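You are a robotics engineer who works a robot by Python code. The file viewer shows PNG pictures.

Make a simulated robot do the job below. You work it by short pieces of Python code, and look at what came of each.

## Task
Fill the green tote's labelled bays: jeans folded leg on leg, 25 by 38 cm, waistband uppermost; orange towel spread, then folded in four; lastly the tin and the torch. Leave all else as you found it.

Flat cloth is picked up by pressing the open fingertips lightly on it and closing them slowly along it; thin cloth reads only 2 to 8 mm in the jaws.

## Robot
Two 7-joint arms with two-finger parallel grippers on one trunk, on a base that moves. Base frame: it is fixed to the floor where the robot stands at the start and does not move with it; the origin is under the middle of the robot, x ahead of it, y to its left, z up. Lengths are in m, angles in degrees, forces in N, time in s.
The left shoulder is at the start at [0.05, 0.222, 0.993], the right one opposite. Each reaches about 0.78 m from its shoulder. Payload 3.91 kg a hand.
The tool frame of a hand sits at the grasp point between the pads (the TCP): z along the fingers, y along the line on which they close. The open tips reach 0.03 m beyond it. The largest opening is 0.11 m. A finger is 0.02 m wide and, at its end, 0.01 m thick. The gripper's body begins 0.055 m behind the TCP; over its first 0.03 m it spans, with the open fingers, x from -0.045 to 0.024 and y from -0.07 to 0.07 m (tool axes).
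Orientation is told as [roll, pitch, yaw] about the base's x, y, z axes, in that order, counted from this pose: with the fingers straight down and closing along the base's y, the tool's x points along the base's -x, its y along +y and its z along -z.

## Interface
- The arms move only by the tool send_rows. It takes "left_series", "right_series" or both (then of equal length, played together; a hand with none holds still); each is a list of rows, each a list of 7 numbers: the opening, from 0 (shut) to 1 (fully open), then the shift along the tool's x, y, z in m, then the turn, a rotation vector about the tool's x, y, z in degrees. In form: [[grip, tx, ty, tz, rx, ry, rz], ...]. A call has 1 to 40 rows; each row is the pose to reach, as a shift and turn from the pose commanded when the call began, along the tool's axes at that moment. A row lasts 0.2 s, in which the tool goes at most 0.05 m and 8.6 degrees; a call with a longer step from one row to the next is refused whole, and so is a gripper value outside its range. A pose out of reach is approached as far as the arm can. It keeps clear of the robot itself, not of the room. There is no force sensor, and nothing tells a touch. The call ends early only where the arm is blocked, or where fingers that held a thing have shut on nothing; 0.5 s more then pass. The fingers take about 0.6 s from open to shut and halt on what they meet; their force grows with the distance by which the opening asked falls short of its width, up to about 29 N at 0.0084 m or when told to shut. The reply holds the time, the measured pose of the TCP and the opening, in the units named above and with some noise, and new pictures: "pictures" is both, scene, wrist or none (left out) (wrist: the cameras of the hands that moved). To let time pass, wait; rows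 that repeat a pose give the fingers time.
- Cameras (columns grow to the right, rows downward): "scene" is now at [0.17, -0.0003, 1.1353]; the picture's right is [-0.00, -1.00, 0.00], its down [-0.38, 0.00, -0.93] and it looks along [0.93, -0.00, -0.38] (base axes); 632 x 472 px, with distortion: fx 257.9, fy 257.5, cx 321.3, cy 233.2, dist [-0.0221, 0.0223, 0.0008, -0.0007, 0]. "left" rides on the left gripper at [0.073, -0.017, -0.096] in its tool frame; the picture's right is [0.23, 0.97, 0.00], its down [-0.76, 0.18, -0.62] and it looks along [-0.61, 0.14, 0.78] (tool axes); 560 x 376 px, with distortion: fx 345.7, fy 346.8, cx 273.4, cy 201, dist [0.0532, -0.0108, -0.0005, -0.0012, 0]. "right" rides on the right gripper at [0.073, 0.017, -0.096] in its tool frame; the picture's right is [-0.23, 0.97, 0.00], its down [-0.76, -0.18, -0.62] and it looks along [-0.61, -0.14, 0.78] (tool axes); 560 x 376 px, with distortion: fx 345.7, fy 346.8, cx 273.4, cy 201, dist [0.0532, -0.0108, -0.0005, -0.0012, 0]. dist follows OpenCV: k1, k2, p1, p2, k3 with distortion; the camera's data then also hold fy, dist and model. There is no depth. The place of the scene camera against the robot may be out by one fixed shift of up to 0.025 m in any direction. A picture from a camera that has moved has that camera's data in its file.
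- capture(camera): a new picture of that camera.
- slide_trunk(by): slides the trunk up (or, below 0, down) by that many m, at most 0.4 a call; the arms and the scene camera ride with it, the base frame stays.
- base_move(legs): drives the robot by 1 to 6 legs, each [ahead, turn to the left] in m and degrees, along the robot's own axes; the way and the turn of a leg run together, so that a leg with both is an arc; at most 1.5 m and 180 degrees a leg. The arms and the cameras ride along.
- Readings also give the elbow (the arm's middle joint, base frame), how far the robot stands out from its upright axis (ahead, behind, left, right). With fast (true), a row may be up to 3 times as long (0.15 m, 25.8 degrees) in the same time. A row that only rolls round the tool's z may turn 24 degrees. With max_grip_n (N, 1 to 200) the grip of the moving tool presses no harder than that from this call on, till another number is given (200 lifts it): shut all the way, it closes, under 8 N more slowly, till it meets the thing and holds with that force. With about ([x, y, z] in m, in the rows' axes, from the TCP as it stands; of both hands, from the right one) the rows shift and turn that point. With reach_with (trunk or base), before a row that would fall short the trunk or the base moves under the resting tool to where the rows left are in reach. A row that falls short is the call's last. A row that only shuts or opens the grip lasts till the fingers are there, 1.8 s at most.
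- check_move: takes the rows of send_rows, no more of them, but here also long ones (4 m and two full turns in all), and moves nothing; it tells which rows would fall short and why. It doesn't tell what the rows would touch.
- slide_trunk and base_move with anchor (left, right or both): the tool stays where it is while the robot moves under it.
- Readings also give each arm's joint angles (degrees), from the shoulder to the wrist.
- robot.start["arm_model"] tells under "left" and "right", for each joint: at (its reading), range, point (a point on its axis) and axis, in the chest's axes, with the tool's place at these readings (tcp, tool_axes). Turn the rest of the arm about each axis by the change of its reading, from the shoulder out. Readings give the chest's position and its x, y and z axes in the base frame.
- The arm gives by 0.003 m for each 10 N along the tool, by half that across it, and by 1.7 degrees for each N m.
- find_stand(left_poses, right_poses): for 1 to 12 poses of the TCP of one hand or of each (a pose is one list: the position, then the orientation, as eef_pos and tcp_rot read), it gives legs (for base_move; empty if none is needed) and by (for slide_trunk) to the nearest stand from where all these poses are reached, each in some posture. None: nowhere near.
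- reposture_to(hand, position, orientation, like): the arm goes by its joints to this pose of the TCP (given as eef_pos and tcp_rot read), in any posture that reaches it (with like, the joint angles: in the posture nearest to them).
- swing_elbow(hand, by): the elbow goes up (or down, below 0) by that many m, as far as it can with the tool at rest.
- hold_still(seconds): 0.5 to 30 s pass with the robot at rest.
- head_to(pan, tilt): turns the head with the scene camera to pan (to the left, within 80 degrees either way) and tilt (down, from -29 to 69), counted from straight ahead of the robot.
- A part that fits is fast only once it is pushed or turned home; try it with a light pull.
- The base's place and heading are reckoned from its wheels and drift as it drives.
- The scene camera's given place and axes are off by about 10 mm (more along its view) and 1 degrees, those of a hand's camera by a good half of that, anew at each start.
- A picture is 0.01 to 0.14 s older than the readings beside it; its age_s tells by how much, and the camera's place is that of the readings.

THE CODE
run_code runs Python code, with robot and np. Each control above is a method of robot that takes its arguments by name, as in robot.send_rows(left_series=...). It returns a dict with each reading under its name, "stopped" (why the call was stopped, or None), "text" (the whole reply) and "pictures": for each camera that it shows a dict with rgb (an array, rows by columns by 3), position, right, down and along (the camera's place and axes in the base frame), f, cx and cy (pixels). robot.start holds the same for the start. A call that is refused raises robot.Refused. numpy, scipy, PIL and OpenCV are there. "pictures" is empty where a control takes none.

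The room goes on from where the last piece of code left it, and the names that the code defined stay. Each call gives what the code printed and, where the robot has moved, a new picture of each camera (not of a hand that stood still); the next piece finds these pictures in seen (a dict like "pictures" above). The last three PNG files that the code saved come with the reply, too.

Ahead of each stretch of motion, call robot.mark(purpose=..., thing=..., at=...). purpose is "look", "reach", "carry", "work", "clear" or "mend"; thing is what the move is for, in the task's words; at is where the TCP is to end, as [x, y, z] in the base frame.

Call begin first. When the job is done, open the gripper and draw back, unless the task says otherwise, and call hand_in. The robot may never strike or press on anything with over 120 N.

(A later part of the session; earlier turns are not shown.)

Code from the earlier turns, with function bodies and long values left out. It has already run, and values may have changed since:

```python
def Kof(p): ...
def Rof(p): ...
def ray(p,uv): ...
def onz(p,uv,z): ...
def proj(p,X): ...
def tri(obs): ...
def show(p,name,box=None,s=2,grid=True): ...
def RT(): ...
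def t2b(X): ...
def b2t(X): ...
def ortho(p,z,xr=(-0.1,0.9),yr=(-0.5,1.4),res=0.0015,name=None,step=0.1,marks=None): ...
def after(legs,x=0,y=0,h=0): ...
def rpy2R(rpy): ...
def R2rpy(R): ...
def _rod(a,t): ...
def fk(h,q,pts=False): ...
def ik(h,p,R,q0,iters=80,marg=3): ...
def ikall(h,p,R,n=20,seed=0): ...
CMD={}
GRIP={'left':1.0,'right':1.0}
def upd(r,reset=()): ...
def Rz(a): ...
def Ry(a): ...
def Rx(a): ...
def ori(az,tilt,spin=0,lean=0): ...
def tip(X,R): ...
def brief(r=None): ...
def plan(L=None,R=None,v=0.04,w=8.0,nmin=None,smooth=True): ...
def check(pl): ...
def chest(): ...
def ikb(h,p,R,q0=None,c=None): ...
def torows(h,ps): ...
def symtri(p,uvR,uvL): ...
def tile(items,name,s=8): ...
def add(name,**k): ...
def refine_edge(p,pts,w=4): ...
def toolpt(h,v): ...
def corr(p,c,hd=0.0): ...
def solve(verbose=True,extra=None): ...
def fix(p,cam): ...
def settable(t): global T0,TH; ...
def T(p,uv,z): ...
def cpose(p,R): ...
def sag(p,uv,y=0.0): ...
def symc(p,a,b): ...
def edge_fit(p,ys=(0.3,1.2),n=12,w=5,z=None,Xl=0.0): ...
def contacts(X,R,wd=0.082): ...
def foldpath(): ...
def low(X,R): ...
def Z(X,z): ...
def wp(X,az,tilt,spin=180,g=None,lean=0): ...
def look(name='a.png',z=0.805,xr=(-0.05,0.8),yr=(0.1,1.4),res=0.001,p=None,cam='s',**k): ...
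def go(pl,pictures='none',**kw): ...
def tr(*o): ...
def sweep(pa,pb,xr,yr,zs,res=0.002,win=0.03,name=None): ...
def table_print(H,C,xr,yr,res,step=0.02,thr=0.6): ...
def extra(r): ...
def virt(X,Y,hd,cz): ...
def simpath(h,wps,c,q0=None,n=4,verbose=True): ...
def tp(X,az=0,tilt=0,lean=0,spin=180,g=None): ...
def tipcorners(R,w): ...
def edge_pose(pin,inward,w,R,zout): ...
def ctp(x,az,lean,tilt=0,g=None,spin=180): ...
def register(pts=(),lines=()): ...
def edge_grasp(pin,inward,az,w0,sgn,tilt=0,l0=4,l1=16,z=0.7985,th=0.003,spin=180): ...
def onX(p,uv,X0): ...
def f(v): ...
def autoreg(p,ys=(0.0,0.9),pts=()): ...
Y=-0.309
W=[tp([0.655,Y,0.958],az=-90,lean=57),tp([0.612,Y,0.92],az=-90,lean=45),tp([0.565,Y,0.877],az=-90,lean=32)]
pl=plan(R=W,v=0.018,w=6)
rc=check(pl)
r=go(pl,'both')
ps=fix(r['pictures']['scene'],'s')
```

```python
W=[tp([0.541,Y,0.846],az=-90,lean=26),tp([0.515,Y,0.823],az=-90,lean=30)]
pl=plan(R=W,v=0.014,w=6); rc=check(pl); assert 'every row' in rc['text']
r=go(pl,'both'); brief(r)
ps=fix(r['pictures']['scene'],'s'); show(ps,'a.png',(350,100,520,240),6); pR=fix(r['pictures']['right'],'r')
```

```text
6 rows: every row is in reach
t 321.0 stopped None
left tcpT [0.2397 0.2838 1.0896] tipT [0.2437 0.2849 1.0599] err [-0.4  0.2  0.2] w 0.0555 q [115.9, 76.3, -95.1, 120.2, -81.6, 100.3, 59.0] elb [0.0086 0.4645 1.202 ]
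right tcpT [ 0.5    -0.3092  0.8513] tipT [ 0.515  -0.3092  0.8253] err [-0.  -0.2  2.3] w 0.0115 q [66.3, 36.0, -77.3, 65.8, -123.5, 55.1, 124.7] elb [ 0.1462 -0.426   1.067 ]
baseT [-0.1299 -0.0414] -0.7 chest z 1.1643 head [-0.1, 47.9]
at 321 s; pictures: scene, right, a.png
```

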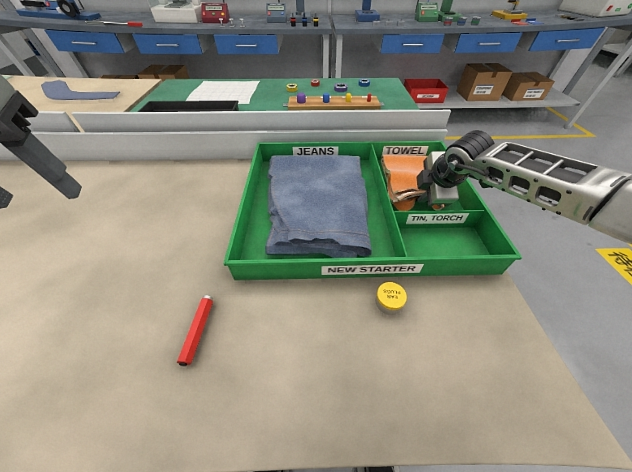

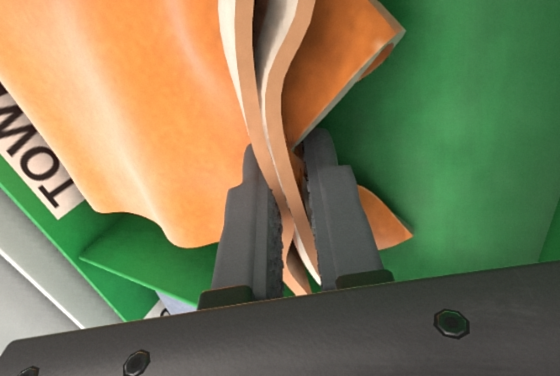

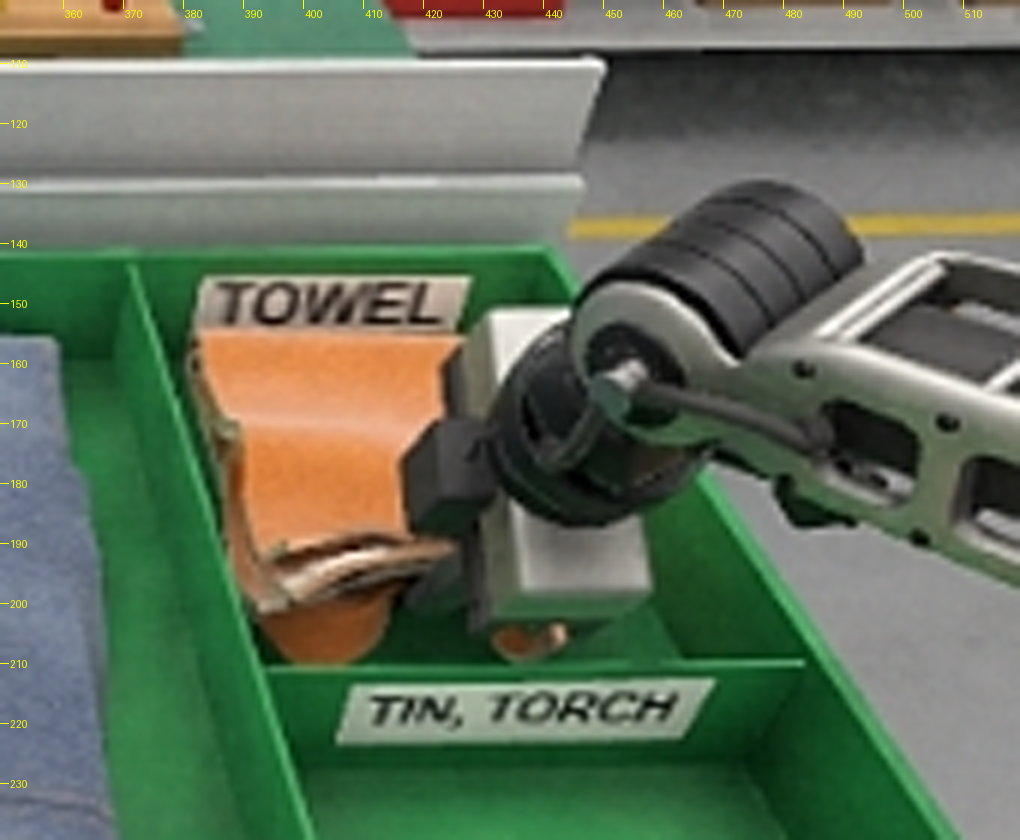

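```python
W=[tp([0.513,Y,0.828],az=-90,lean=23,g=0.32),tp([0.485,Y,0.842],az=-90,lean=20,g=0.32),tp([0.46,Y,0.885],az=-90,lean=20),tp([0.43,Y,0.96],az=-75,lean=15,g=0.45)]
pl=plan(R=W,v=[0.01,0.012,0.018,0.03],w=6,nmin=[3,1,1,1]); rc=check(pl); assert 'every row' in rc['text']
robot.mark(purpose='clear',thing='orange towel',at=[float(x) for x in W[-1][0]])
r=go(pl,'both'); brief(r)
ps=fix(r['pictures']['scene'],'s'); show(ps,'a.png',(350,100,520,240),6); pR=fix(r['pictures']['right'],'r'); show(pR,'b.png',None,2)
```

```text
12 rows: every row is in reach
t 324.7 stopped None
left tcpT [0.2398 0.2837 1.0895] tipT [0.2439 0.2848 1.0598] err [-0.2  0.2  0.1] w 0.0555 q [115.9, 76.3, -95.1, 120.2, -81.6, 100.3, 59.0] elb [0.0086 0.4645 1.202 ]
right tcpT [ 0.4225 -0.3106  0.9885] tipT [ 0.43   -0.3086  0.9595] err [ 0.   0.4 -0.5] w 0.0498 q [79.0, 46.3, -71.6, 83.5, -103.7, 85.3, 109.4] elb [ 0.1298 -0.4681  1.128 ]
baseT [-0.1299 -0.0414] -0.7 chest z 1.1642 head [-0.1, 47.9]
at 325 s; pictures: scene, right, a.png, b.png
```

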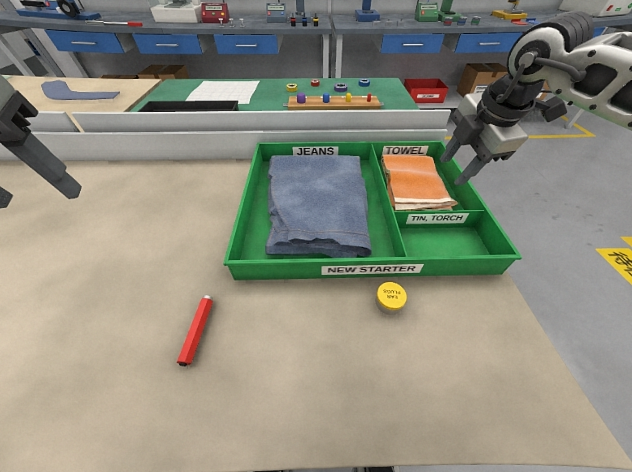

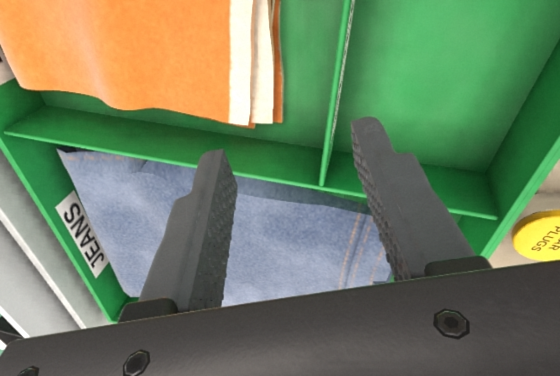

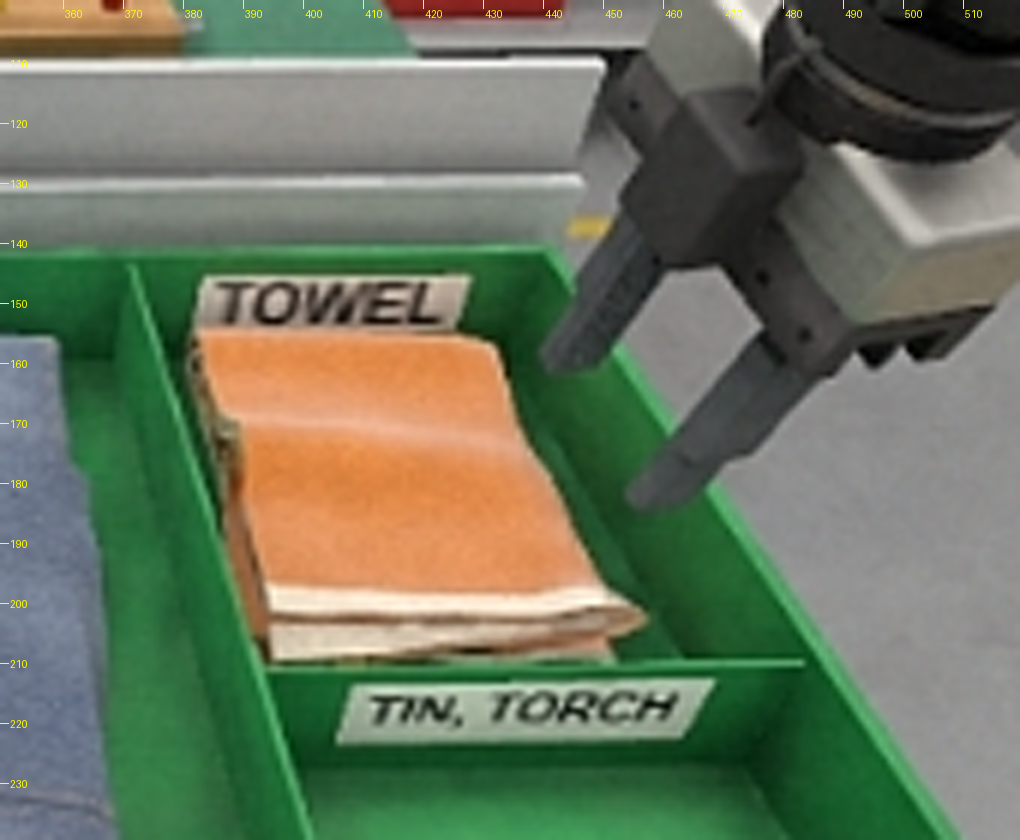

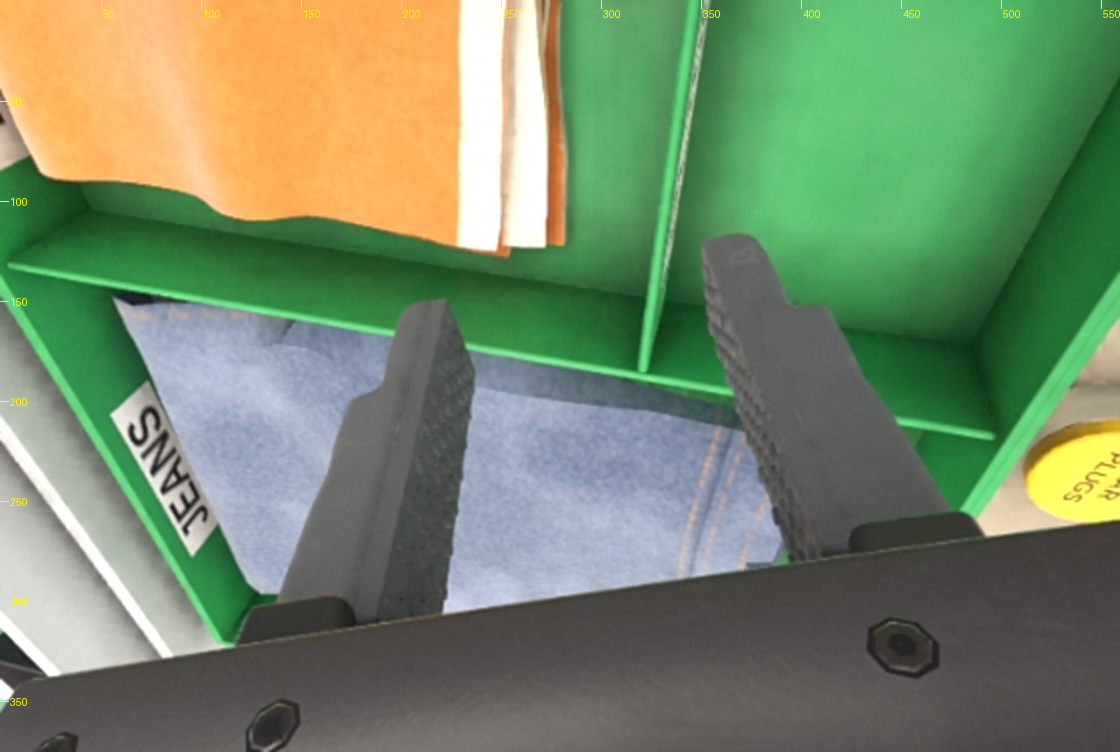

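```python
print('fold L',tr((ps,(382.5,155)),(pR,(20,86))))
print('hump L',tr((ps,(389,171)),(pR,(118,108))))
print('top corner L',tr((ps,(394,201.5)),(pR,(248,124))))
print('3rd corner L',tr((ps,(394.5,208.5)),(pR,(271,122))))
for n,uv,z in(('top',(248,124),0.82),('2nd',(254,127),0.815),('3rd',(271,122),0.81),('4th',(282,122),0.805)): print(n,T(pR,[uv],z))
print(T(ps,[(432,157),(456.5,202),(451,209),(382.5,155)],0.82))
ortho(ps,0.818,xr=(0.38,0.78),yr=(-0.48,-0.15),res=0.0005,name='a.png',step=0.05)
ortho(pR,0.815,xr=(0.38,0.78),yr=(-0.48,-0.15),res=0.0005,name='b.png',step=0.05)
show(ps,'c.png',(370,145,470,220),10)
```

```text
fold L (array([ 0.7099, -0.2462,  0.8288]), array([-0. , -0.2,  0.6, -0.3]))
hump L (array([ 0.6062, -0.2438,  0.8385]), array([ 0.2,  0.7, -1.9,  1.2]))
top corner L (array([ 0.4928, -0.2375,  0.8235]), array([ 0.7,  1.2, -3.1,  2.4]))
3rd corner L (array([ 0.4748, -0.2373,  0.8152]), array([ 1. ,  1.4, -3.8,  3. ]))
top [[ 0.491  -0.2383  0.82  ]]
2nd [[ 0.4872 -0.2332  0.815 ]]
3rd [[ 0.4728 -0.2377  0.81  ]]
4th [[ 0.4638 -0.2364  0.805 ]]
[[ 0.7092 -0.404   0.82  ]
 [ 0.4959 -0.3997  0.82  ]
 [ 0.4699 -0.3756  0.82  ]
 [ 0.7234 -0.2504  0.82  ]]
at 325 s; pictures: a.png, b.png, c.png
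```

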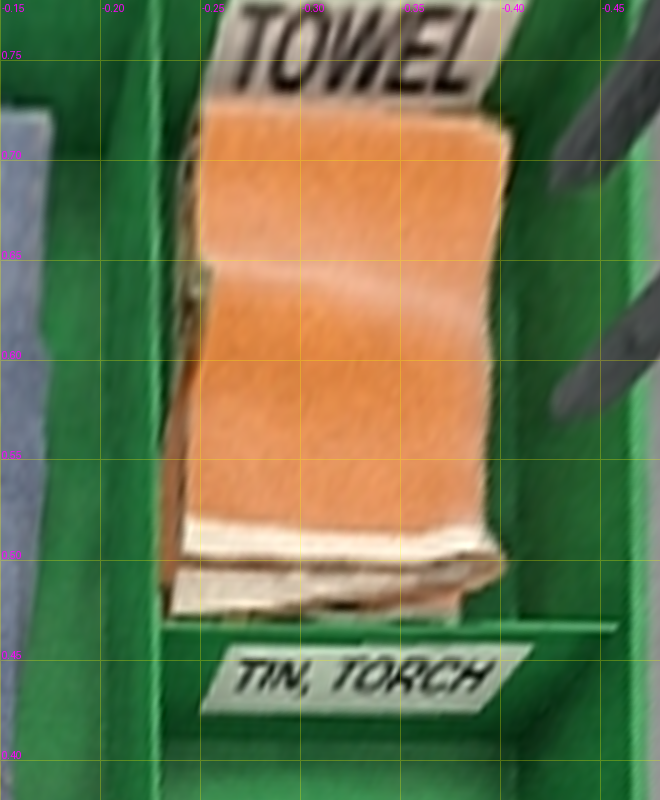

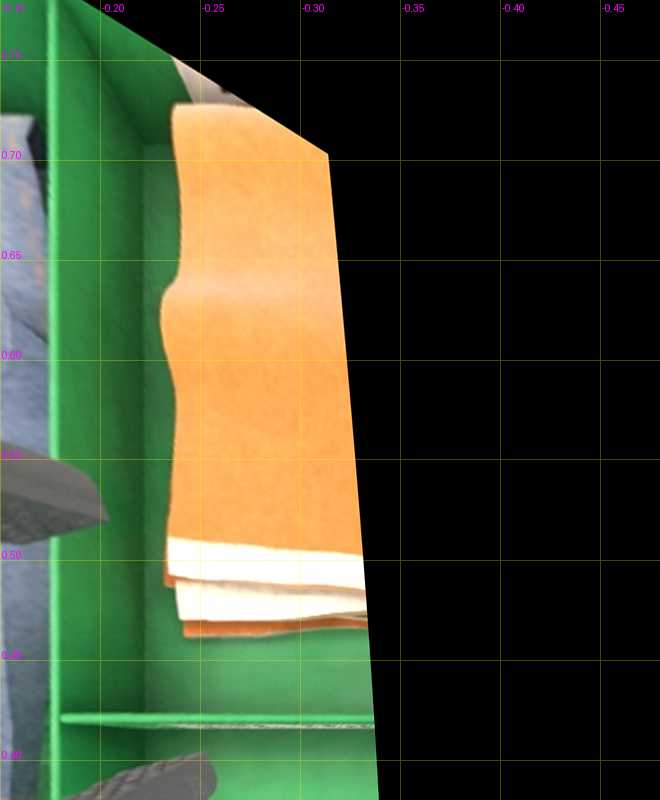

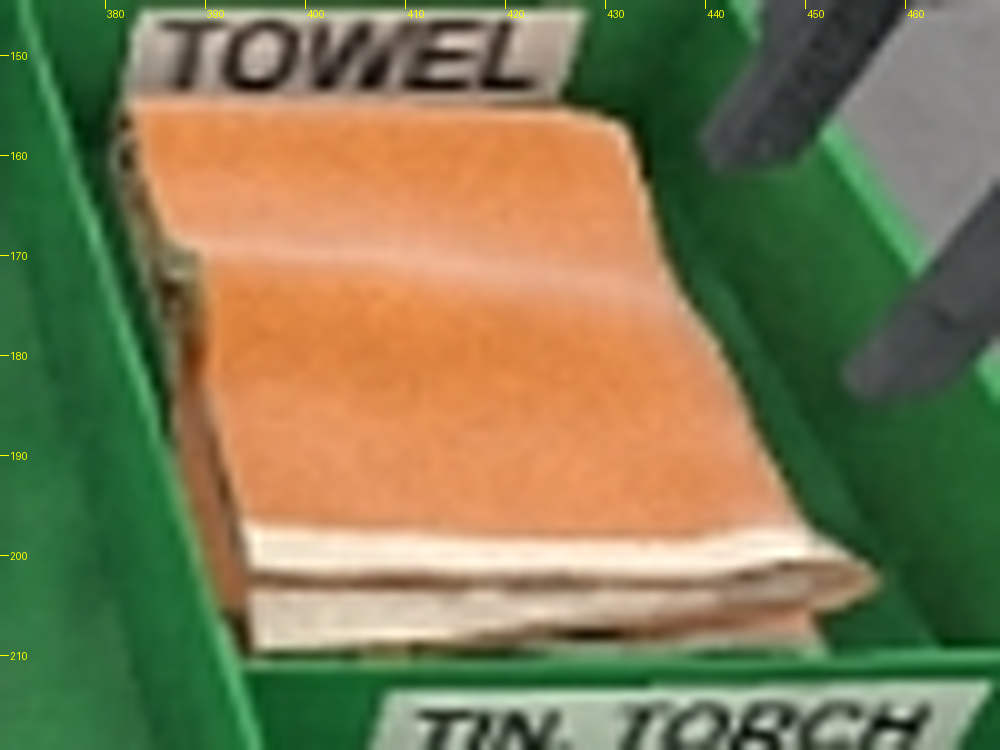

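```python
Ys=-0.285
W=[tp([0.52,-0.29,0.89],az=-20,tilt=22,lean=4,g=0.36),tp([0.555,Ys,0.845],az=0,tilt=25,g=0.36),tp([0.553,Ys,0.8215],az=0,tilt=25)]
print(simpath('right',[CMD['right']]+W,chest())[0])
pl=plan(R=W,v=[0.03,0.02,0.008],w=8); rc=check(pl); assert 'every row' in rc['text']
robot.mark(purpose='work',thing='orange towel',at=[float(x) for x in tp([0.53,Ys,0.8215],az=0,tilt=25)[0]])
r=go(pl,'both'); brief(r)
ps=fix(r['pictures']['scene'],'s'); show(ps,'a.png',(350,100,520,240),6); pR=fix(r['pictures']['right'],'r'); show(pR,'b.png',None,2)
```

```text
right [  79.   46.  -72.   84. -104.   85.  109.] 0.0 elbT [ 0.1292 -0.4687  1.1285]
   right [  78.   30.  -82.   60. -115.   70.   51.] 0.0001 elbT [ 0.1766 -0.3988  1.1125]
   right [  75.   22.  -82.   43. -111.   58.   23.] 0.0001 elbT [ 0.1879 -0.3626  1.0923]
   right [  73.   21.  -82.   41. -111.   55.   23.] 0.0001 elbT [ 0.1869 -0.3569  1.0816]
8.352154702914944e-05
14 rows: every row is in reach
t 328.1 stopped None
left tcpT [0.2396 0.2838 1.0896] tipT [0.2436 0.2849 1.0599] err [-0.5  0.2  0.2] w 0.0555 q [115.9, 76.3, -95.1, 120.2, -81.6, 100.2, 59.0] elb [0.0086 0.4645 1.202 ]
right tcpT [ 0.5407 -0.2847  0.85  ] tipT [ 0.5535 -0.2847  0.8229] err [0.4 0.3 1.3] w 0.0397 q [72.5, 21.4, -81.7, 41.0, -111.7, 55.1, 22.4] elb [ 0.1868 -0.3576  1.081 ]
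baseT [-0.1299 -0.0414] -0.7 chest z 1.1642 head [-0.1, 47.9]
at 328 s; pictures: scene, right, a.png, b.png
```

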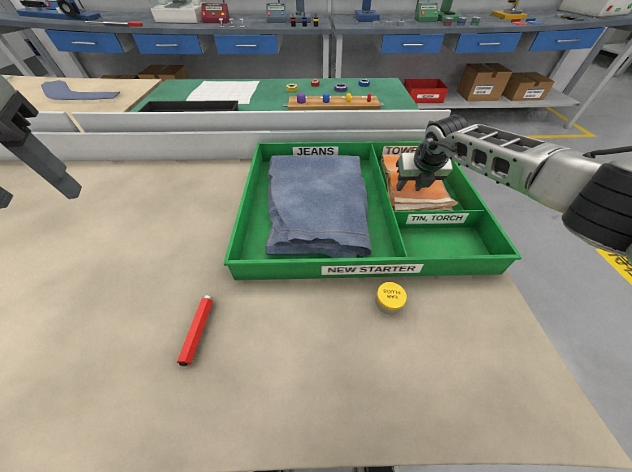

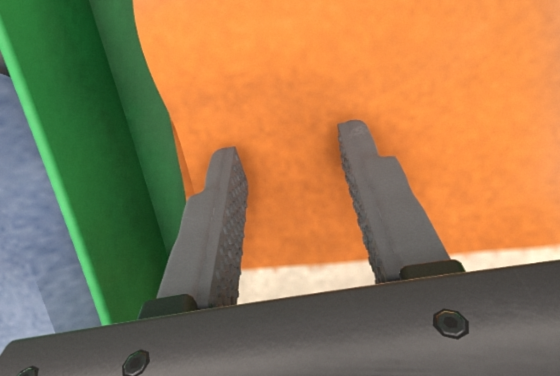

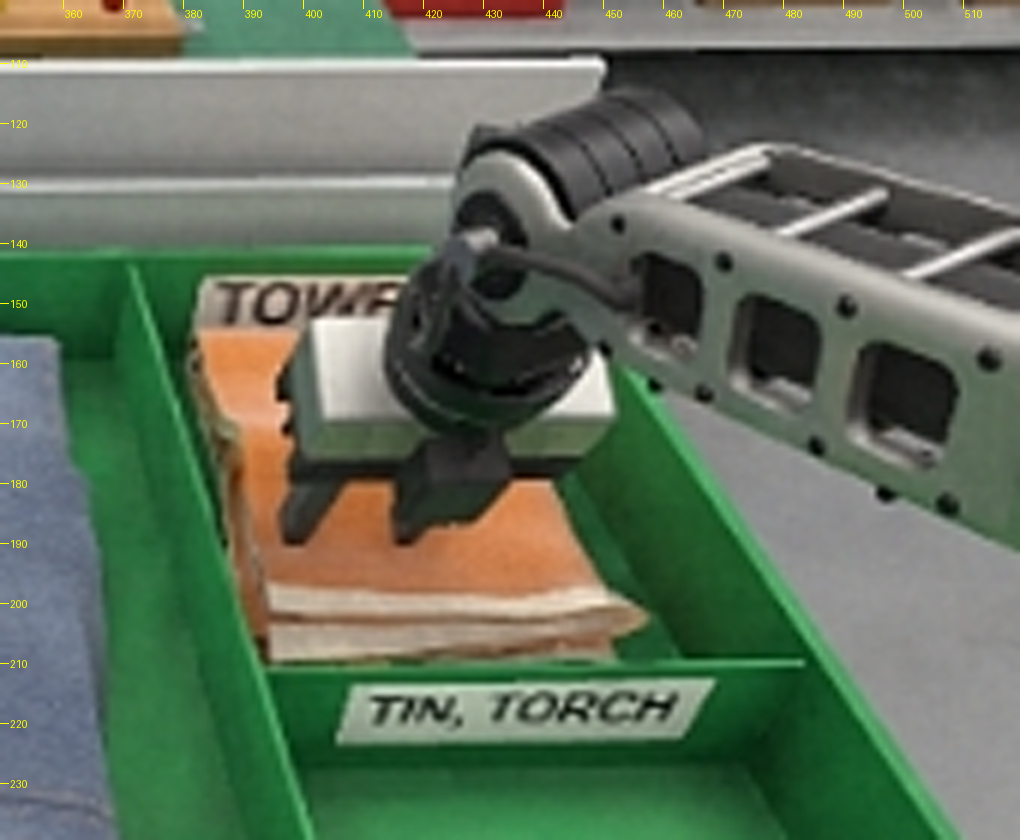

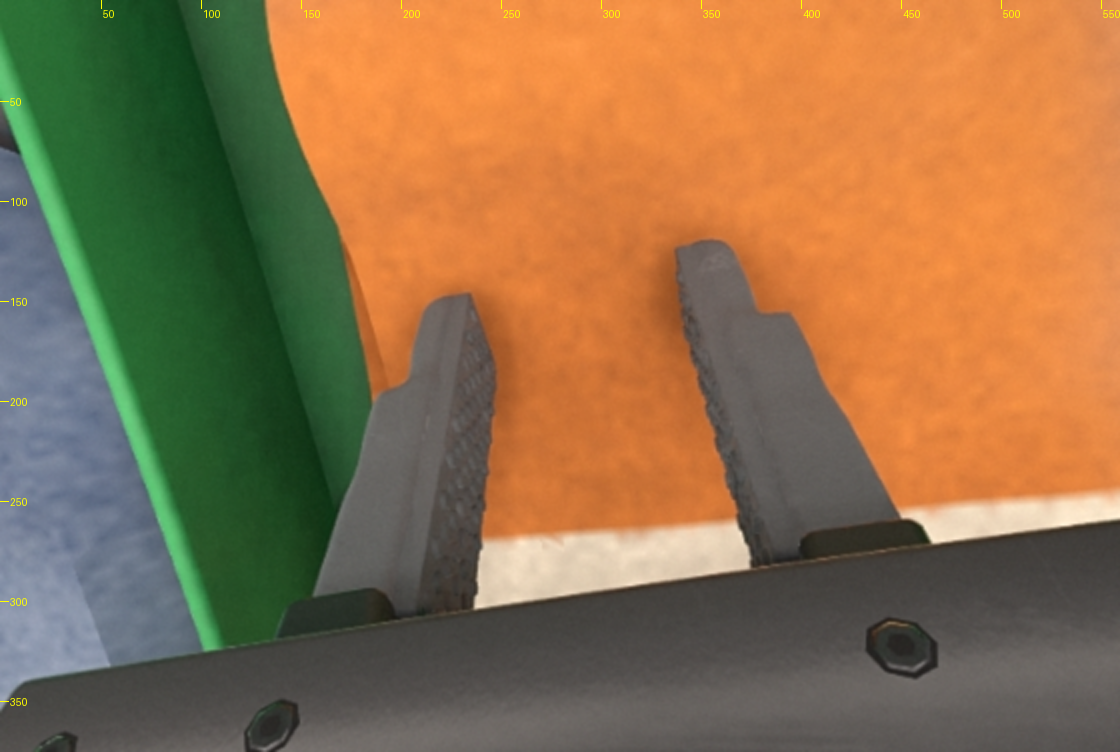

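```python
W=[tp([0.535,Ys,0.8218],az=0,tilt=25),tp([0.533,Ys,0.85],az=0,tilt=24)]
pl=plan(R=W,v=[0.0045,0.015],w=8,smooth=False)
r=go(pl,'none')
W=[tp([0.46,-0.265,0.92],az=0,tilt=18,g=0.45),tp([0.30,-0.195,0.93],az=0,tilt=4,g=0.68),tp([0.236,-0.174,0.895],az=0,tilt=0,g=0.75)]
print(simpath('right',[CMD['right']]+W,chest())[0])
pl=plan(R=W,v=[0.035,0.04,0.025],w=8); rc=check(pl); assert 'every row' in rc['text']
robot.mark(purpose='reach',thing='tin',at=[float(x) for x in tp([0.236,-0.174,0.805])[0]])
r=go(pl,'both'); brief(r)
ps=fix(r['pictures']['scene'],'s'); show(ps,'a.png',(350,100,520,240),6); pR=fix(r['pictures']['right'],'r'); show(pR,'b.png',None,2)
```

```text
right [  74.   28.  -82.   54. -113.   61.   29.] 0.0 elbT [ 0.1773 -0.3885  1.0937]
   right [  80.   38.  -81.   79. -110.   77.   41.] 0.0 elbT [ 0.1576 -0.4337  1.126 ]
   right [  80.   41.  -81.  108. -100.   93.   65.] 0.0 elbT [ 0.1471 -0.448   1.1272]
   right [  76.   41.  -84.  118. -101.   92.   75.] 0.0 elbT [ 0.1435 -0.4474  1.1072]
4.214535219247884e-05
11 rows: every row is in reach
t 332.7 stopped None
left tcpT [0.2398 0.2837 1.0895] tipT [0.2439 0.2848 1.0598] err [-0.2  0.2  0.1] w 0.0555 q [115.9, 76.3, -95.1, 120.1, -81.6, 100.3, 59.0] elb [0.0086 0.4645 1.202 ]
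right tcpT [ 0.2357 -0.1737  0.9248] tipT [ 0.2358 -0.1738  0.8948] err [-0.3  0.3 -0.2] w 0.0829 q [77.3, 41.2, -85.6, 118.2, -100.4, 91.0, 75.8] elb [ 0.1451 -0.4475  1.114 ]
baseT [-0.1299 -0.0414] -0.7 chest z 1.164 head [-0.1, 47.9]
at 333 s; pictures: scene, right, a.png, b.png
```

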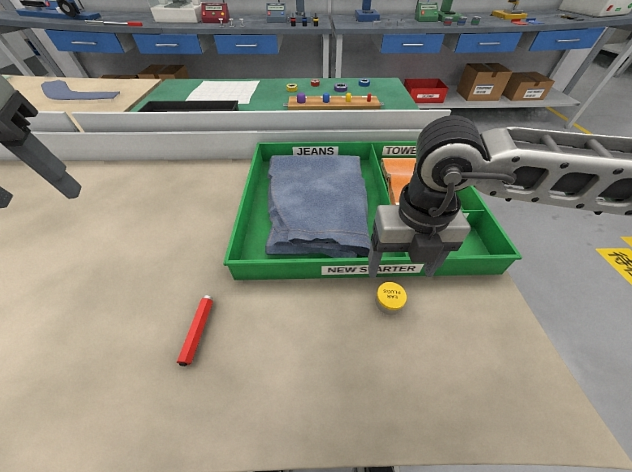

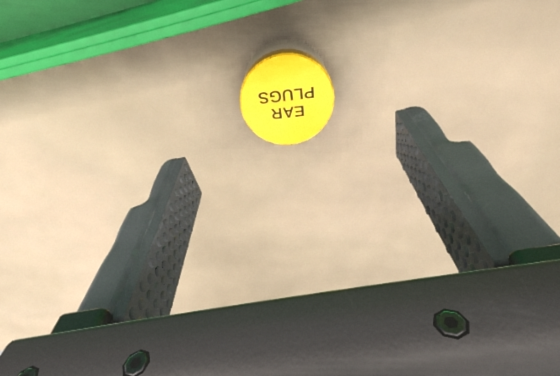

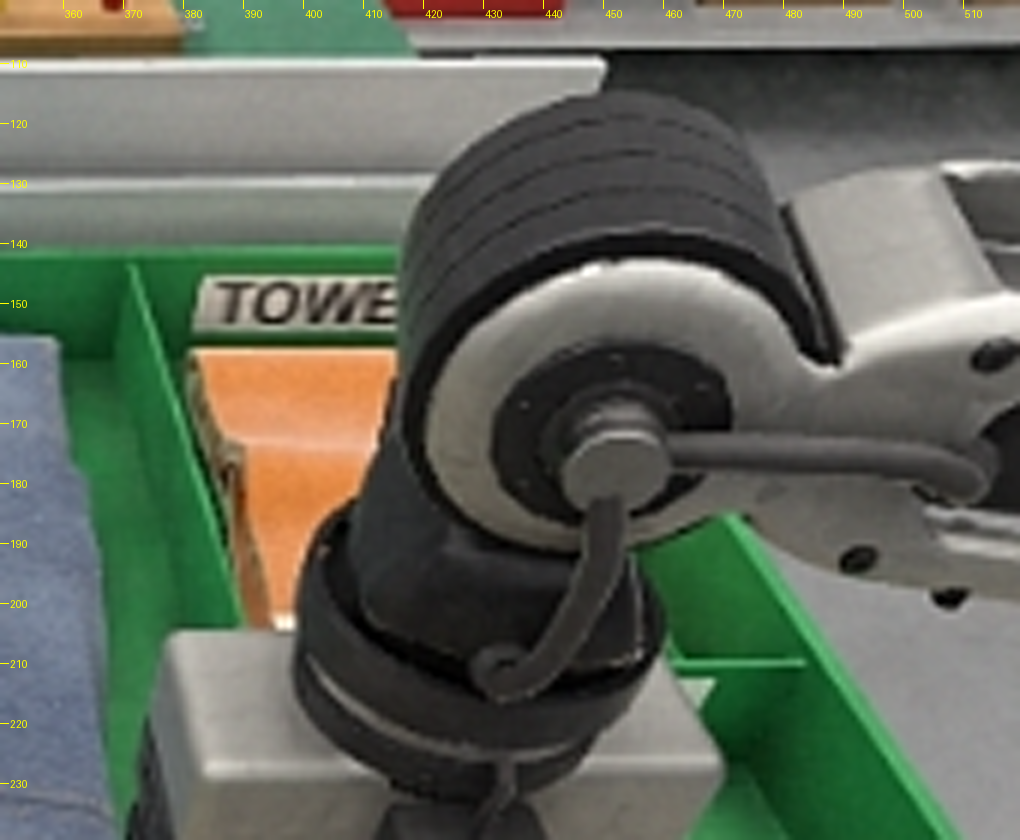

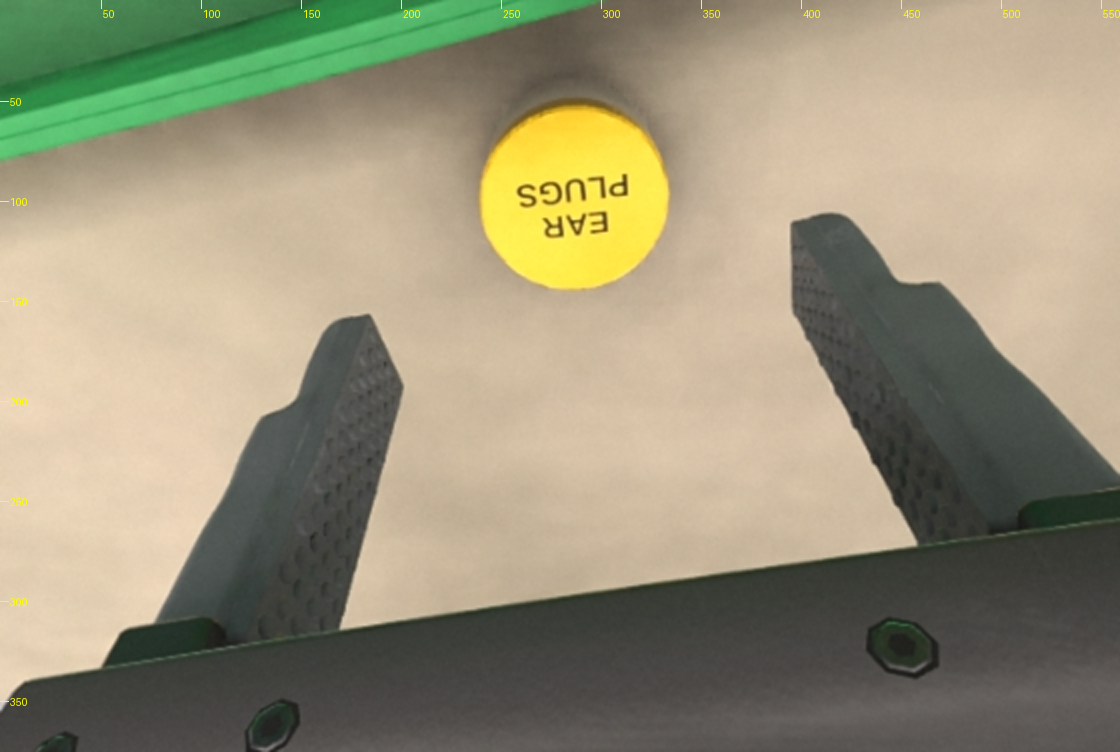

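```python
print('tin',tr((ps,(391.3,294.2)),(pR,(286.5,98))))
for z in(0.82,0.825,0.83): 
    e=T(pR,[(239.5,100),(333.5,97),(287,52),(286,144)],z); print(z,e.round(4).tolist(),np.linalg.norm(e[0]-e[1]))
print(T(ps,[(390,313.5)],0.796),T(ps,[(393,306.5)],0.825))
pL=fix(robot.capture(camera='left')['pictures']['left'],'l')
show(pL,'a.png',(270,80,400,210),6); show(ps,'b.png',(160,280,240,380),8)
```

```text
tin (array([ 0.2344, -0.1769,  0.8256]), array([ 1.6,  0.4, -5. , -0.9]))
0.82 [[0.2364, -0.1516, 0.82], [0.2249, -0.2066, 0.82], [0.256, -0.1851, 0.82], [0.201, -0.1724, 0.82]] 0.056157362535856584
0.825 [[0.2382, -0.1526, 0.825], [0.227, -0.2062, 0.825], [0.2573, -0.1852, 0.825], [0.2038, -0.1729, 0.825]] 0.05476217433351053
0.83 [[0.24, -0.1536, 0.83], [0.2291, -0.2058, 0.83], [0.2587, -0.1854, 0.83], [0.2065, -0.1734, 0.83]] 0.053366986131164425
[[ 0.2112 -0.1728  0.796 ]] [[ 0.2111 -0.1723  0.825 ]]
at 333 s; pictures: a.png, b.png
```

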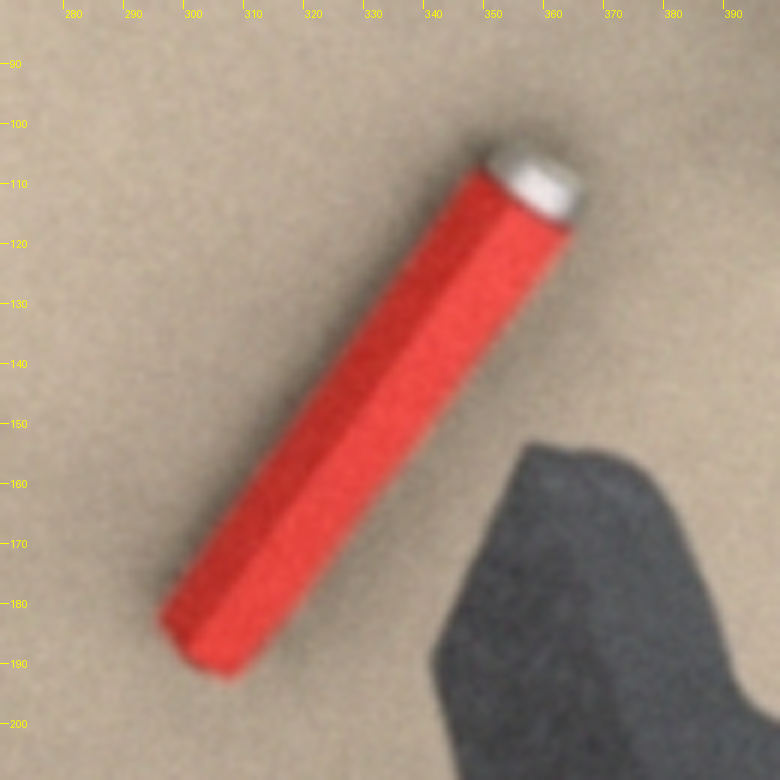

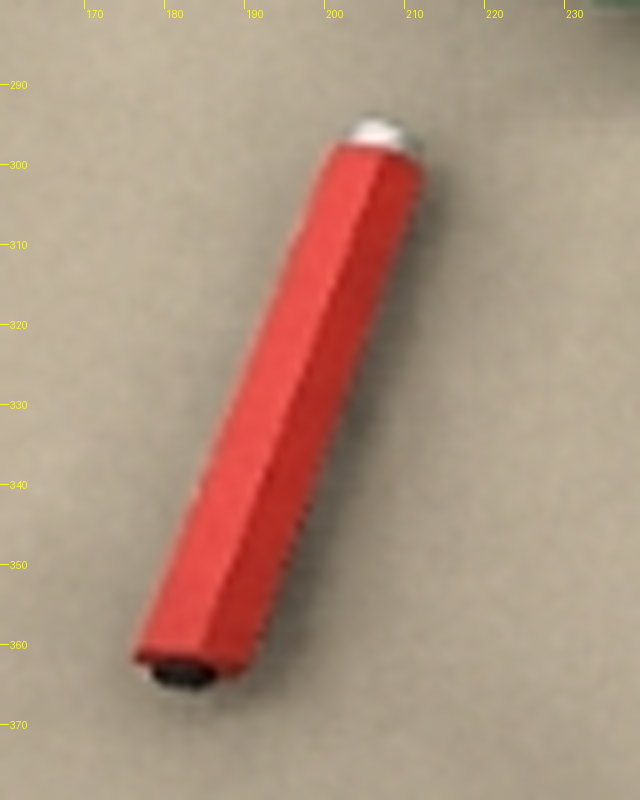

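```python
TIN=(0.233,-0.178)
W=[tp([*TIN,0.85],g=0.72),tp([*TIN,0.8035],g=0.68)]
pl=plan(R=W,v=[0.025,0.016],w=8)
r=go(pl,'none'); brief(r)
pl=plan(R=[(None,None,0.0)],nmin=1)
r=go(pl,'wrist',max_grip_n=12); brief(r)
```

```text
t 334.6 stopped None
left tcpT [0.2398 0.2837 1.0895] tipT [0.2439 0.2848 1.0598] err [-0.2  0.2  0.1] w 0.0555 q [115.9, 76.3, -95.1, 120.1, -81.6, 100.3, 59.0] elb [0.0086 0.4645 1.202 ]
right tcpT [ 0.2331 -0.1775  0.8338] tipT [ 0.2331 -0.1775  0.8038] err [0.1 0.5 0.3] w 0.0758 q [67.5, 40.4, -91.7, 112.8, -112.3, 82.0, 73.6] elb [ 0.1346 -0.4445  1.072 ]
baseT [-0.1299 -0.0414] -0.7 chest z 1.164 head [-0.1, 47.9]
t 336.2 stopped None
left tcpT [0.2398 0.2837 1.0895] tipT [0.2439 0.2848 1.0598] err [-0.2  0.2  0.1] w 0.0555 q [115.9, 76.3, -95.1, 120.1, -81.6, 100.3, 59.0] elb [0.0086 0.4645 1.202 ]
right tcpT [ 0.2331 -0.1781  0.834 ] tipT [ 0.2331 -0.1781  0.804 ] err [ 0.1 -0.1  0.5] w 0.0522 q [67.5, 40.6, -91.7, 112.9, -112.2, 82.0, 73.5] elb [ 0.1346 -0.4445  1.072 ]
baseT [-0.1299 -0.0414] -0.7 chest z 1.164 head [-0.1, 47.9]
at 336 s; pictures: scene, right
```

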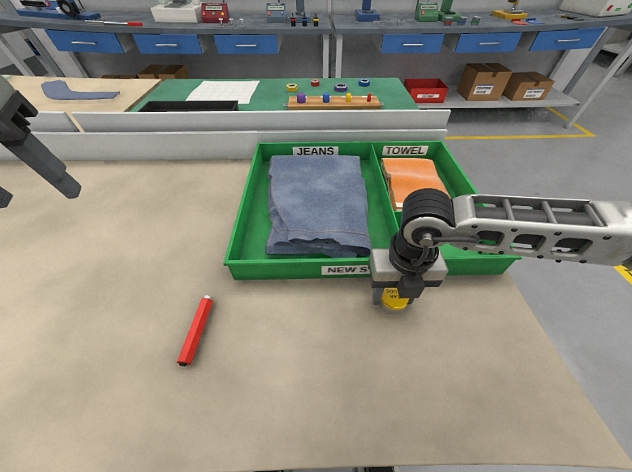

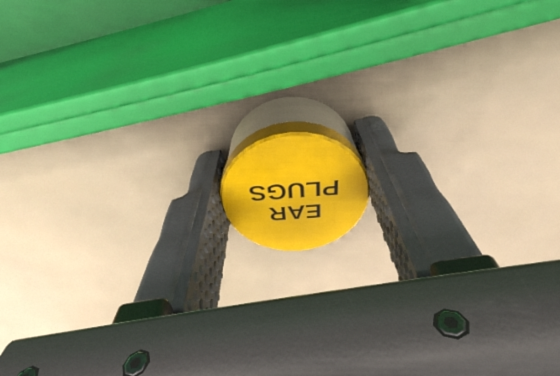

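```python
ps=fix(seen['scene'],'s'); show(ps,'a.png',(370,140,470,220),10)
a=tr((ps,(182.5,362)),(pL,(302,188))); b=tr((ps,(207,296.5)),(pL,(360,109))); print(a,b)
for z in(0.807,):
    A=T(ps,[(183,364),(207,297)],z); B=T(pL,[(301.5,187.5),(359,108)],z); print(A,B,np.linalg.norm(A[0]-A[1]),np.linalg.norm(B[0]-B[1]))
print(T(ps,[(176.3,361.5),(190.5,361.5),(200.8,298),(212,300)],0.807))
W=[tp([0.245,-0.185,0.875]),tp([0.33,-0.235,0.895]),tp([0.38,-0.265,0.87]),tp([0.38,-0.265,0.809]),tp([0.37,-0.26,0.9]),tp([0.27,-0.03,0.93]),tp([0.19,0.178,0.88],az=-6,lean=5),tp([0.19,0.178,0.803],az=-6,lean=0),tp([0.2,0.16,0.9],az=-10,lean=0),tp([0.35,-0.345,0.9],az=-78),tp([0.35,-0.345,0.81],az=-78)]
print(simpath('right',[CMD['right']]+W,chest())[0])
```

```text
(array([0.1303, 0.1815, 0.8122]), array([-0.9,  0.7,  1.1, -0.5])) (array([0.2452, 0.1729, 0.8128]), array([-0.5,  0.5,  1.2, -0.5]))
[[0.1298 0.1812 0.807 ]
 [0.2484 0.1746 0.807 ]] [[0.1273 0.1815 0.807 ]
 [0.2439 0.1733 0.807 ]] 0.11882350788544671 0.11690326953778911
[[0.1339 0.1933 0.807 ]
 [0.1332 0.1703 0.807 ]
 [0.2466 0.186  0.807 ]
 [0.2418 0.1634 0.807 ]]
   right [  67.   41.  -92.  113. -112.   82.   73.] 0.0 elbT [ 0.1339 -0.4449  1.0718]
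   right [  75.   43.  -86.  116. -103.   89.   72.] 0.0 elbT [ 0.1382 -0.4531  1.1048]
   right [ 79.  43. -84.  97. -98.  89.  53.] 0.0 elbT [ 0.1414 -0.4537  1.1208]
   right [ 77.  39. -85.  82. -99.  86.  41.] 0.0 elbT [ 0.1511 -0.4396  1.1131]
   right [  72.   37.  -87.   77. -102.   79.   40.] 0.0 elbT [ 0.1507 -0.4306  1.0873]
   right [ 80.  41. -83.  86. -98.  90.  44.] 0.0 elbT [ 0.1488 -0.4456  1.1251]
   right [ 82.  12. -84.  95. -97.  95.  82.] 0.0001 elbT [ 0.2081 -0.3112  1.1268]
   right [ 81. -20. -95.  73. -98.  79. 101.] 0.0172 elbT [ 0.1873 -0.1467  1.1213]
   right [  70.  -20.  -99.   68. -107.   78.   98.] 0.0379 elbT [ 0.1729 -0.1466  1.0668]
   right [ 87. -20. -96.  71. -91.  83. 103.] 0.0194 elbT [ 0.1901 -0.1468  1.1461]
   right [ 90.  53. -99.  90. -90.  82. 113.] 0.0 elbT [ 0.1058 -0.4933  1.1618]
   right [  81.   50. -102.   84.  -94.   71.  112.] 0.0 elbT [ 0.1151 -0.4821  1.1271]
0.03790106697806683
at 336 s; pictures: a.png
```

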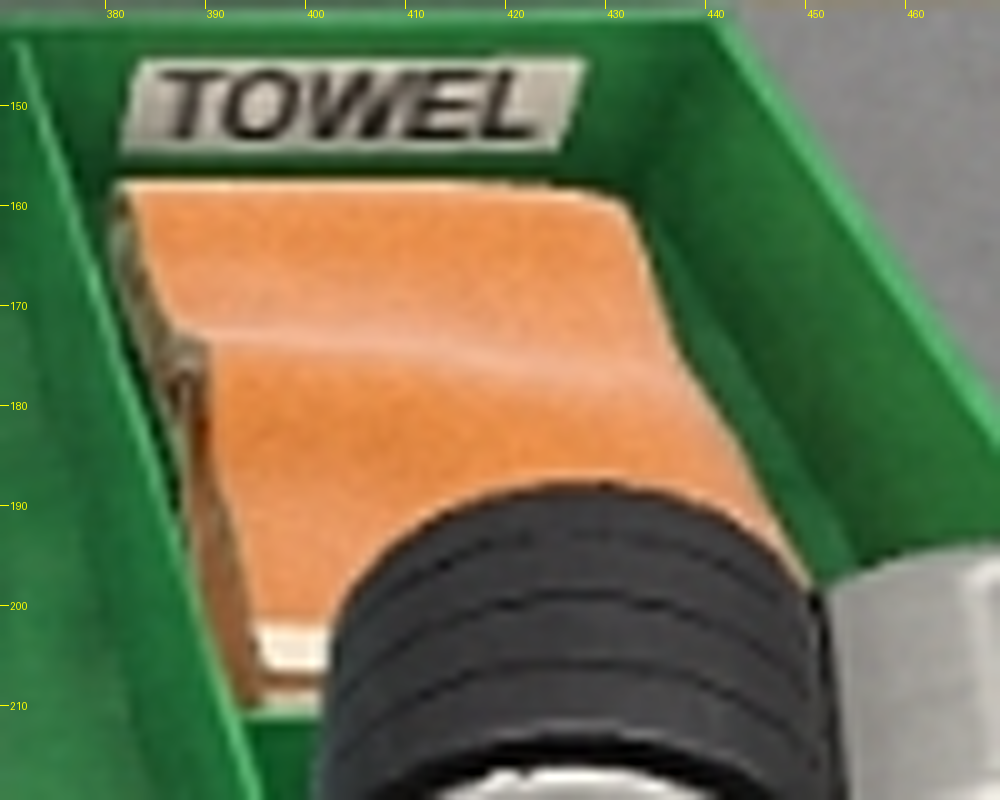

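```python
PT=(0.379,-0.264)
W=[tp([0.243,-0.184,0.872]),tp([0.315,-0.228,0.897]),tp([0.376,-0.262,0.876]),tp([*PT,0.83]),tp([*PT,0.809])]
pl=plan(R=W,v=[0.026,0.034,0.028,0.02,0.008],w=8); rc=check(pl); assert 'every row' in rc['text']
robot.mark(purpose='carry',thing='tin',at=[float(x) for x in W[-1][0]])
r=go(pl,'both'); brief(r)
```

```text
15 rows: every row is in reach
t 339.5 stopped None
left tcpT [0.2399 0.2837 1.0895] tipT [0.244  0.2848 1.0598] err [-0.1  0.1  0.1] w 0.0555 q [115.9, 76.3, -95.1, 120.2, -81.6, 100.3, 59.0] elb [0.0086 0.4645 1.202 ]
right tcpT [ 0.3792 -0.2634  0.8393] tipT [ 0.3792 -0.2635  0.8093] err [0.2 0.6 0.3] w 0.0522 q [71.6, 37.0, -86.4, 77.2, -102.8, 79.6, 40.1] elb [ 0.1514 -0.4296  1.086 ]
baseT [-0.1299 -0.0414] -0.7 chest z 1.1643 head [-0.1, 47.9]
at 340 s; pictures: scene, right
```

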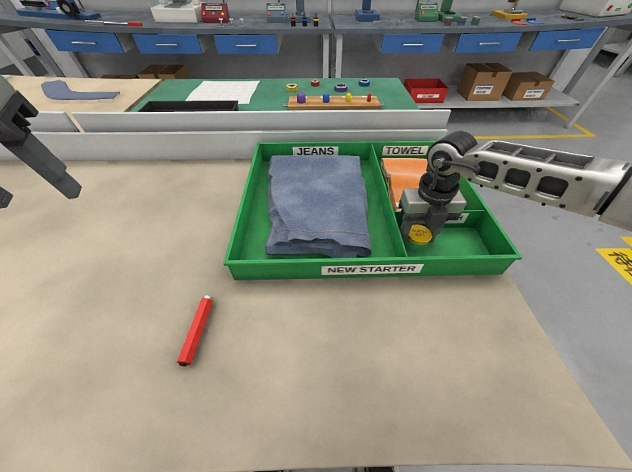

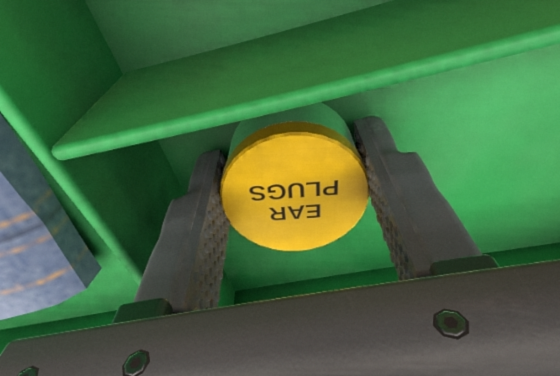

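```python
TO=np.array([0.187,0.1775]); AZ=-3.8
for ln in(8,11,14,17):
    W=[tp([*PT,0.885]),tp([0.33,-0.17,0.93],lean=4),tp([0.21,0.10,0.915],az=AZ,lean=ln),tp([TO[0],TO[1]-0.05*np.tan(np.radians(ln)),0.86],az=AZ,lean=ln),tp([*TO,0.805],az=AZ,lean=ln)]
    print(ln,simpath('right',[CMD['right']]+W,chest(),verbose=(ln==14))[0])
    pl=plan(R=W,v=0.04); check(pl)
```

```text
8 0.004197265855790523
18 rows: every row is in reach
11 0.0002887667646403513
18 rows: every row is in reach
   right [  71.   37.  -86.   77. -103.   79.   40.] 0.0 elbT [ 0.1503 -0.4307  1.0864]
   right [ 79.  40. -84.  83. -99.  88.  42.] 0.0 elbT [ 0.1511 -0.4409  1.1183]
   right [ 81.  35. -81.  96. -95.  91.  59.] 0.0 elbT [ 0.1659 -0.422   1.1276]
   right [  77.   -1.  -84.   95. -105.   83.   98.] 0.0001 elbT [ 0.2062 -0.2404  1.0986]
   right [  72.  -14.  -91.   82. -110.   77.   98.] 0.0 elbT [ 0.1871 -0.1768  1.0739]
   right [  66.  -17.  -95.   74. -114.   71.   96.] 0.0 elbT [ 0.1725 -0.1625  1.0494]
14 0.00028447776271308745
18 rows: every row is in reach
17 0.0002977292533249157
18 rows: every row is in reach
at 340 s; pictures: scene
```

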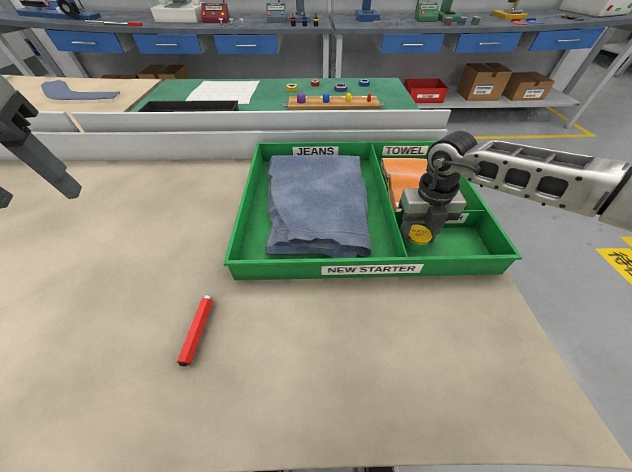

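```python
pl=plan(R=[tp([*PT,0.807])],v=0.01); r=go(pl,'none'); brief(r)
robot.mark(purpose='clear',thing='tin',at=[float(x) for x in tp([*PT,0.88])[0]])
GRIP['right']=0.47
pl=plan(R=[tp([*PT,0.807],g=0.58),tp([*PT,0.807],g=0.58),tp([PT[0],PT[1],0.84],g=0.58),tp([PT[0]-0.004,PT[1]+0.003,0.885],g=0.58)],v=[0.03,0.03,0.018,0.03],nmin=[1,1,1,1]); r=go(pl,'wrist',max_grip_n=200); brief(r); show(r['pictures']['right'],'a.png',None,1)
ln=12
W=[tp([0.33,-0.17,0.925],lean=3,g=0.5),tp([0.215,0.09,0.91],az=AZ,lean=ln,g=0.4),tp([TO[0],TO[1]-0.011,0.858],az=AZ,lean=ln,g=0.38)]
pl=plan(R=W,v=[0.04,0.045,0.028]); rc=check(pl); assert 'every row' in rc['text']
robot.mark(purpose='reach',thing='torch',at=[float(x) for x in tp([*TO,0.805],az=AZ,lean=ln)[0]])
r=go(pl,'both'); brief(r); ps=fix(r['pictures']['scene'],'s'); pR=fix(r['pictures']['right'],'r'); show(pR,'b.png',None,2)
```

```text
t 340.0 stopped None
left tcpT [0.2399 0.2837 1.0895] tipT [0.244  0.2848 1.0598] err [-0.1  0.1  0.1] w 0.0555 q [115.9, 76.3, -95.1, 120.2, -81.6, 100.3, 59.0] elb [0.0086 0.4645 1.202 ]
right tcpT [ 0.3793 -0.264   0.8382] tipT [ 0.3792 -0.264   0.8082] err [0.3 0.  1.2] w 0.0522 q [71.4, 37.0, -86.4, 77.0, -102.8, 79.4, 40.1] elb [ 0.1504 -0.4293  1.086 ]
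baseT [-0.1299 -0.0414] -0.7 chest z 1.1643 head [-0.1, 47.9]
t 341.9 stopped None
left tcpT [0.2398 0.2837 1.0895] tipT [0.2439 0.2848 1.0598] err [-0.2  0.2  0.1] w 0.0555 q [115.9, 76.3, -95.1, 120.2, -81.6, 100.3, 59.0] elb [0.0086 0.4645 1.202 ]
right tcpT [ 0.3753 -0.2613  0.916 ] tipT [ 0.3753 -0.2613  0.886 ] err [ 0.3 -0.3  1. ] w 0.0642 q [78.3, 39.7, -83.2, 83.7, -98.9, 88.4, 42.9] elb [ 0.15   -0.4417  1.118 ]
baseT [-0.1299 -0.0414] -0.7 chest z 1.1643 head [-0.1, 47.9]
14 rows: every row is in reach
t 345.2 stopped None
left tcpT [0.2399 0.2836 1.0896] tipT [0.244  0.2847 1.0599] err [-0.1  0.   0.2] w 0.0555 q [116.0, 76.2, -95.0, 120.1, -81.4, 100.4, 59.0] elb [0.0086 0.4645 1.201 ]
right tcpT [0.1867 0.1607 0.8876] tipT [0.1871 0.167  0.8583] err [0.1 0.4 0.3] w 0.0422 q [72.6, -15.7, -91.3, 79.0, -108.6, 78.3, 97.8] elb [ 0.1856 -0.1678  1.078 ]
baseT [-0.1299 -0.0414] -0.7 chest z 1.163 head [-0.1, 47.9]
at 345 s; pictures: scene, right, a.png, b.png
```

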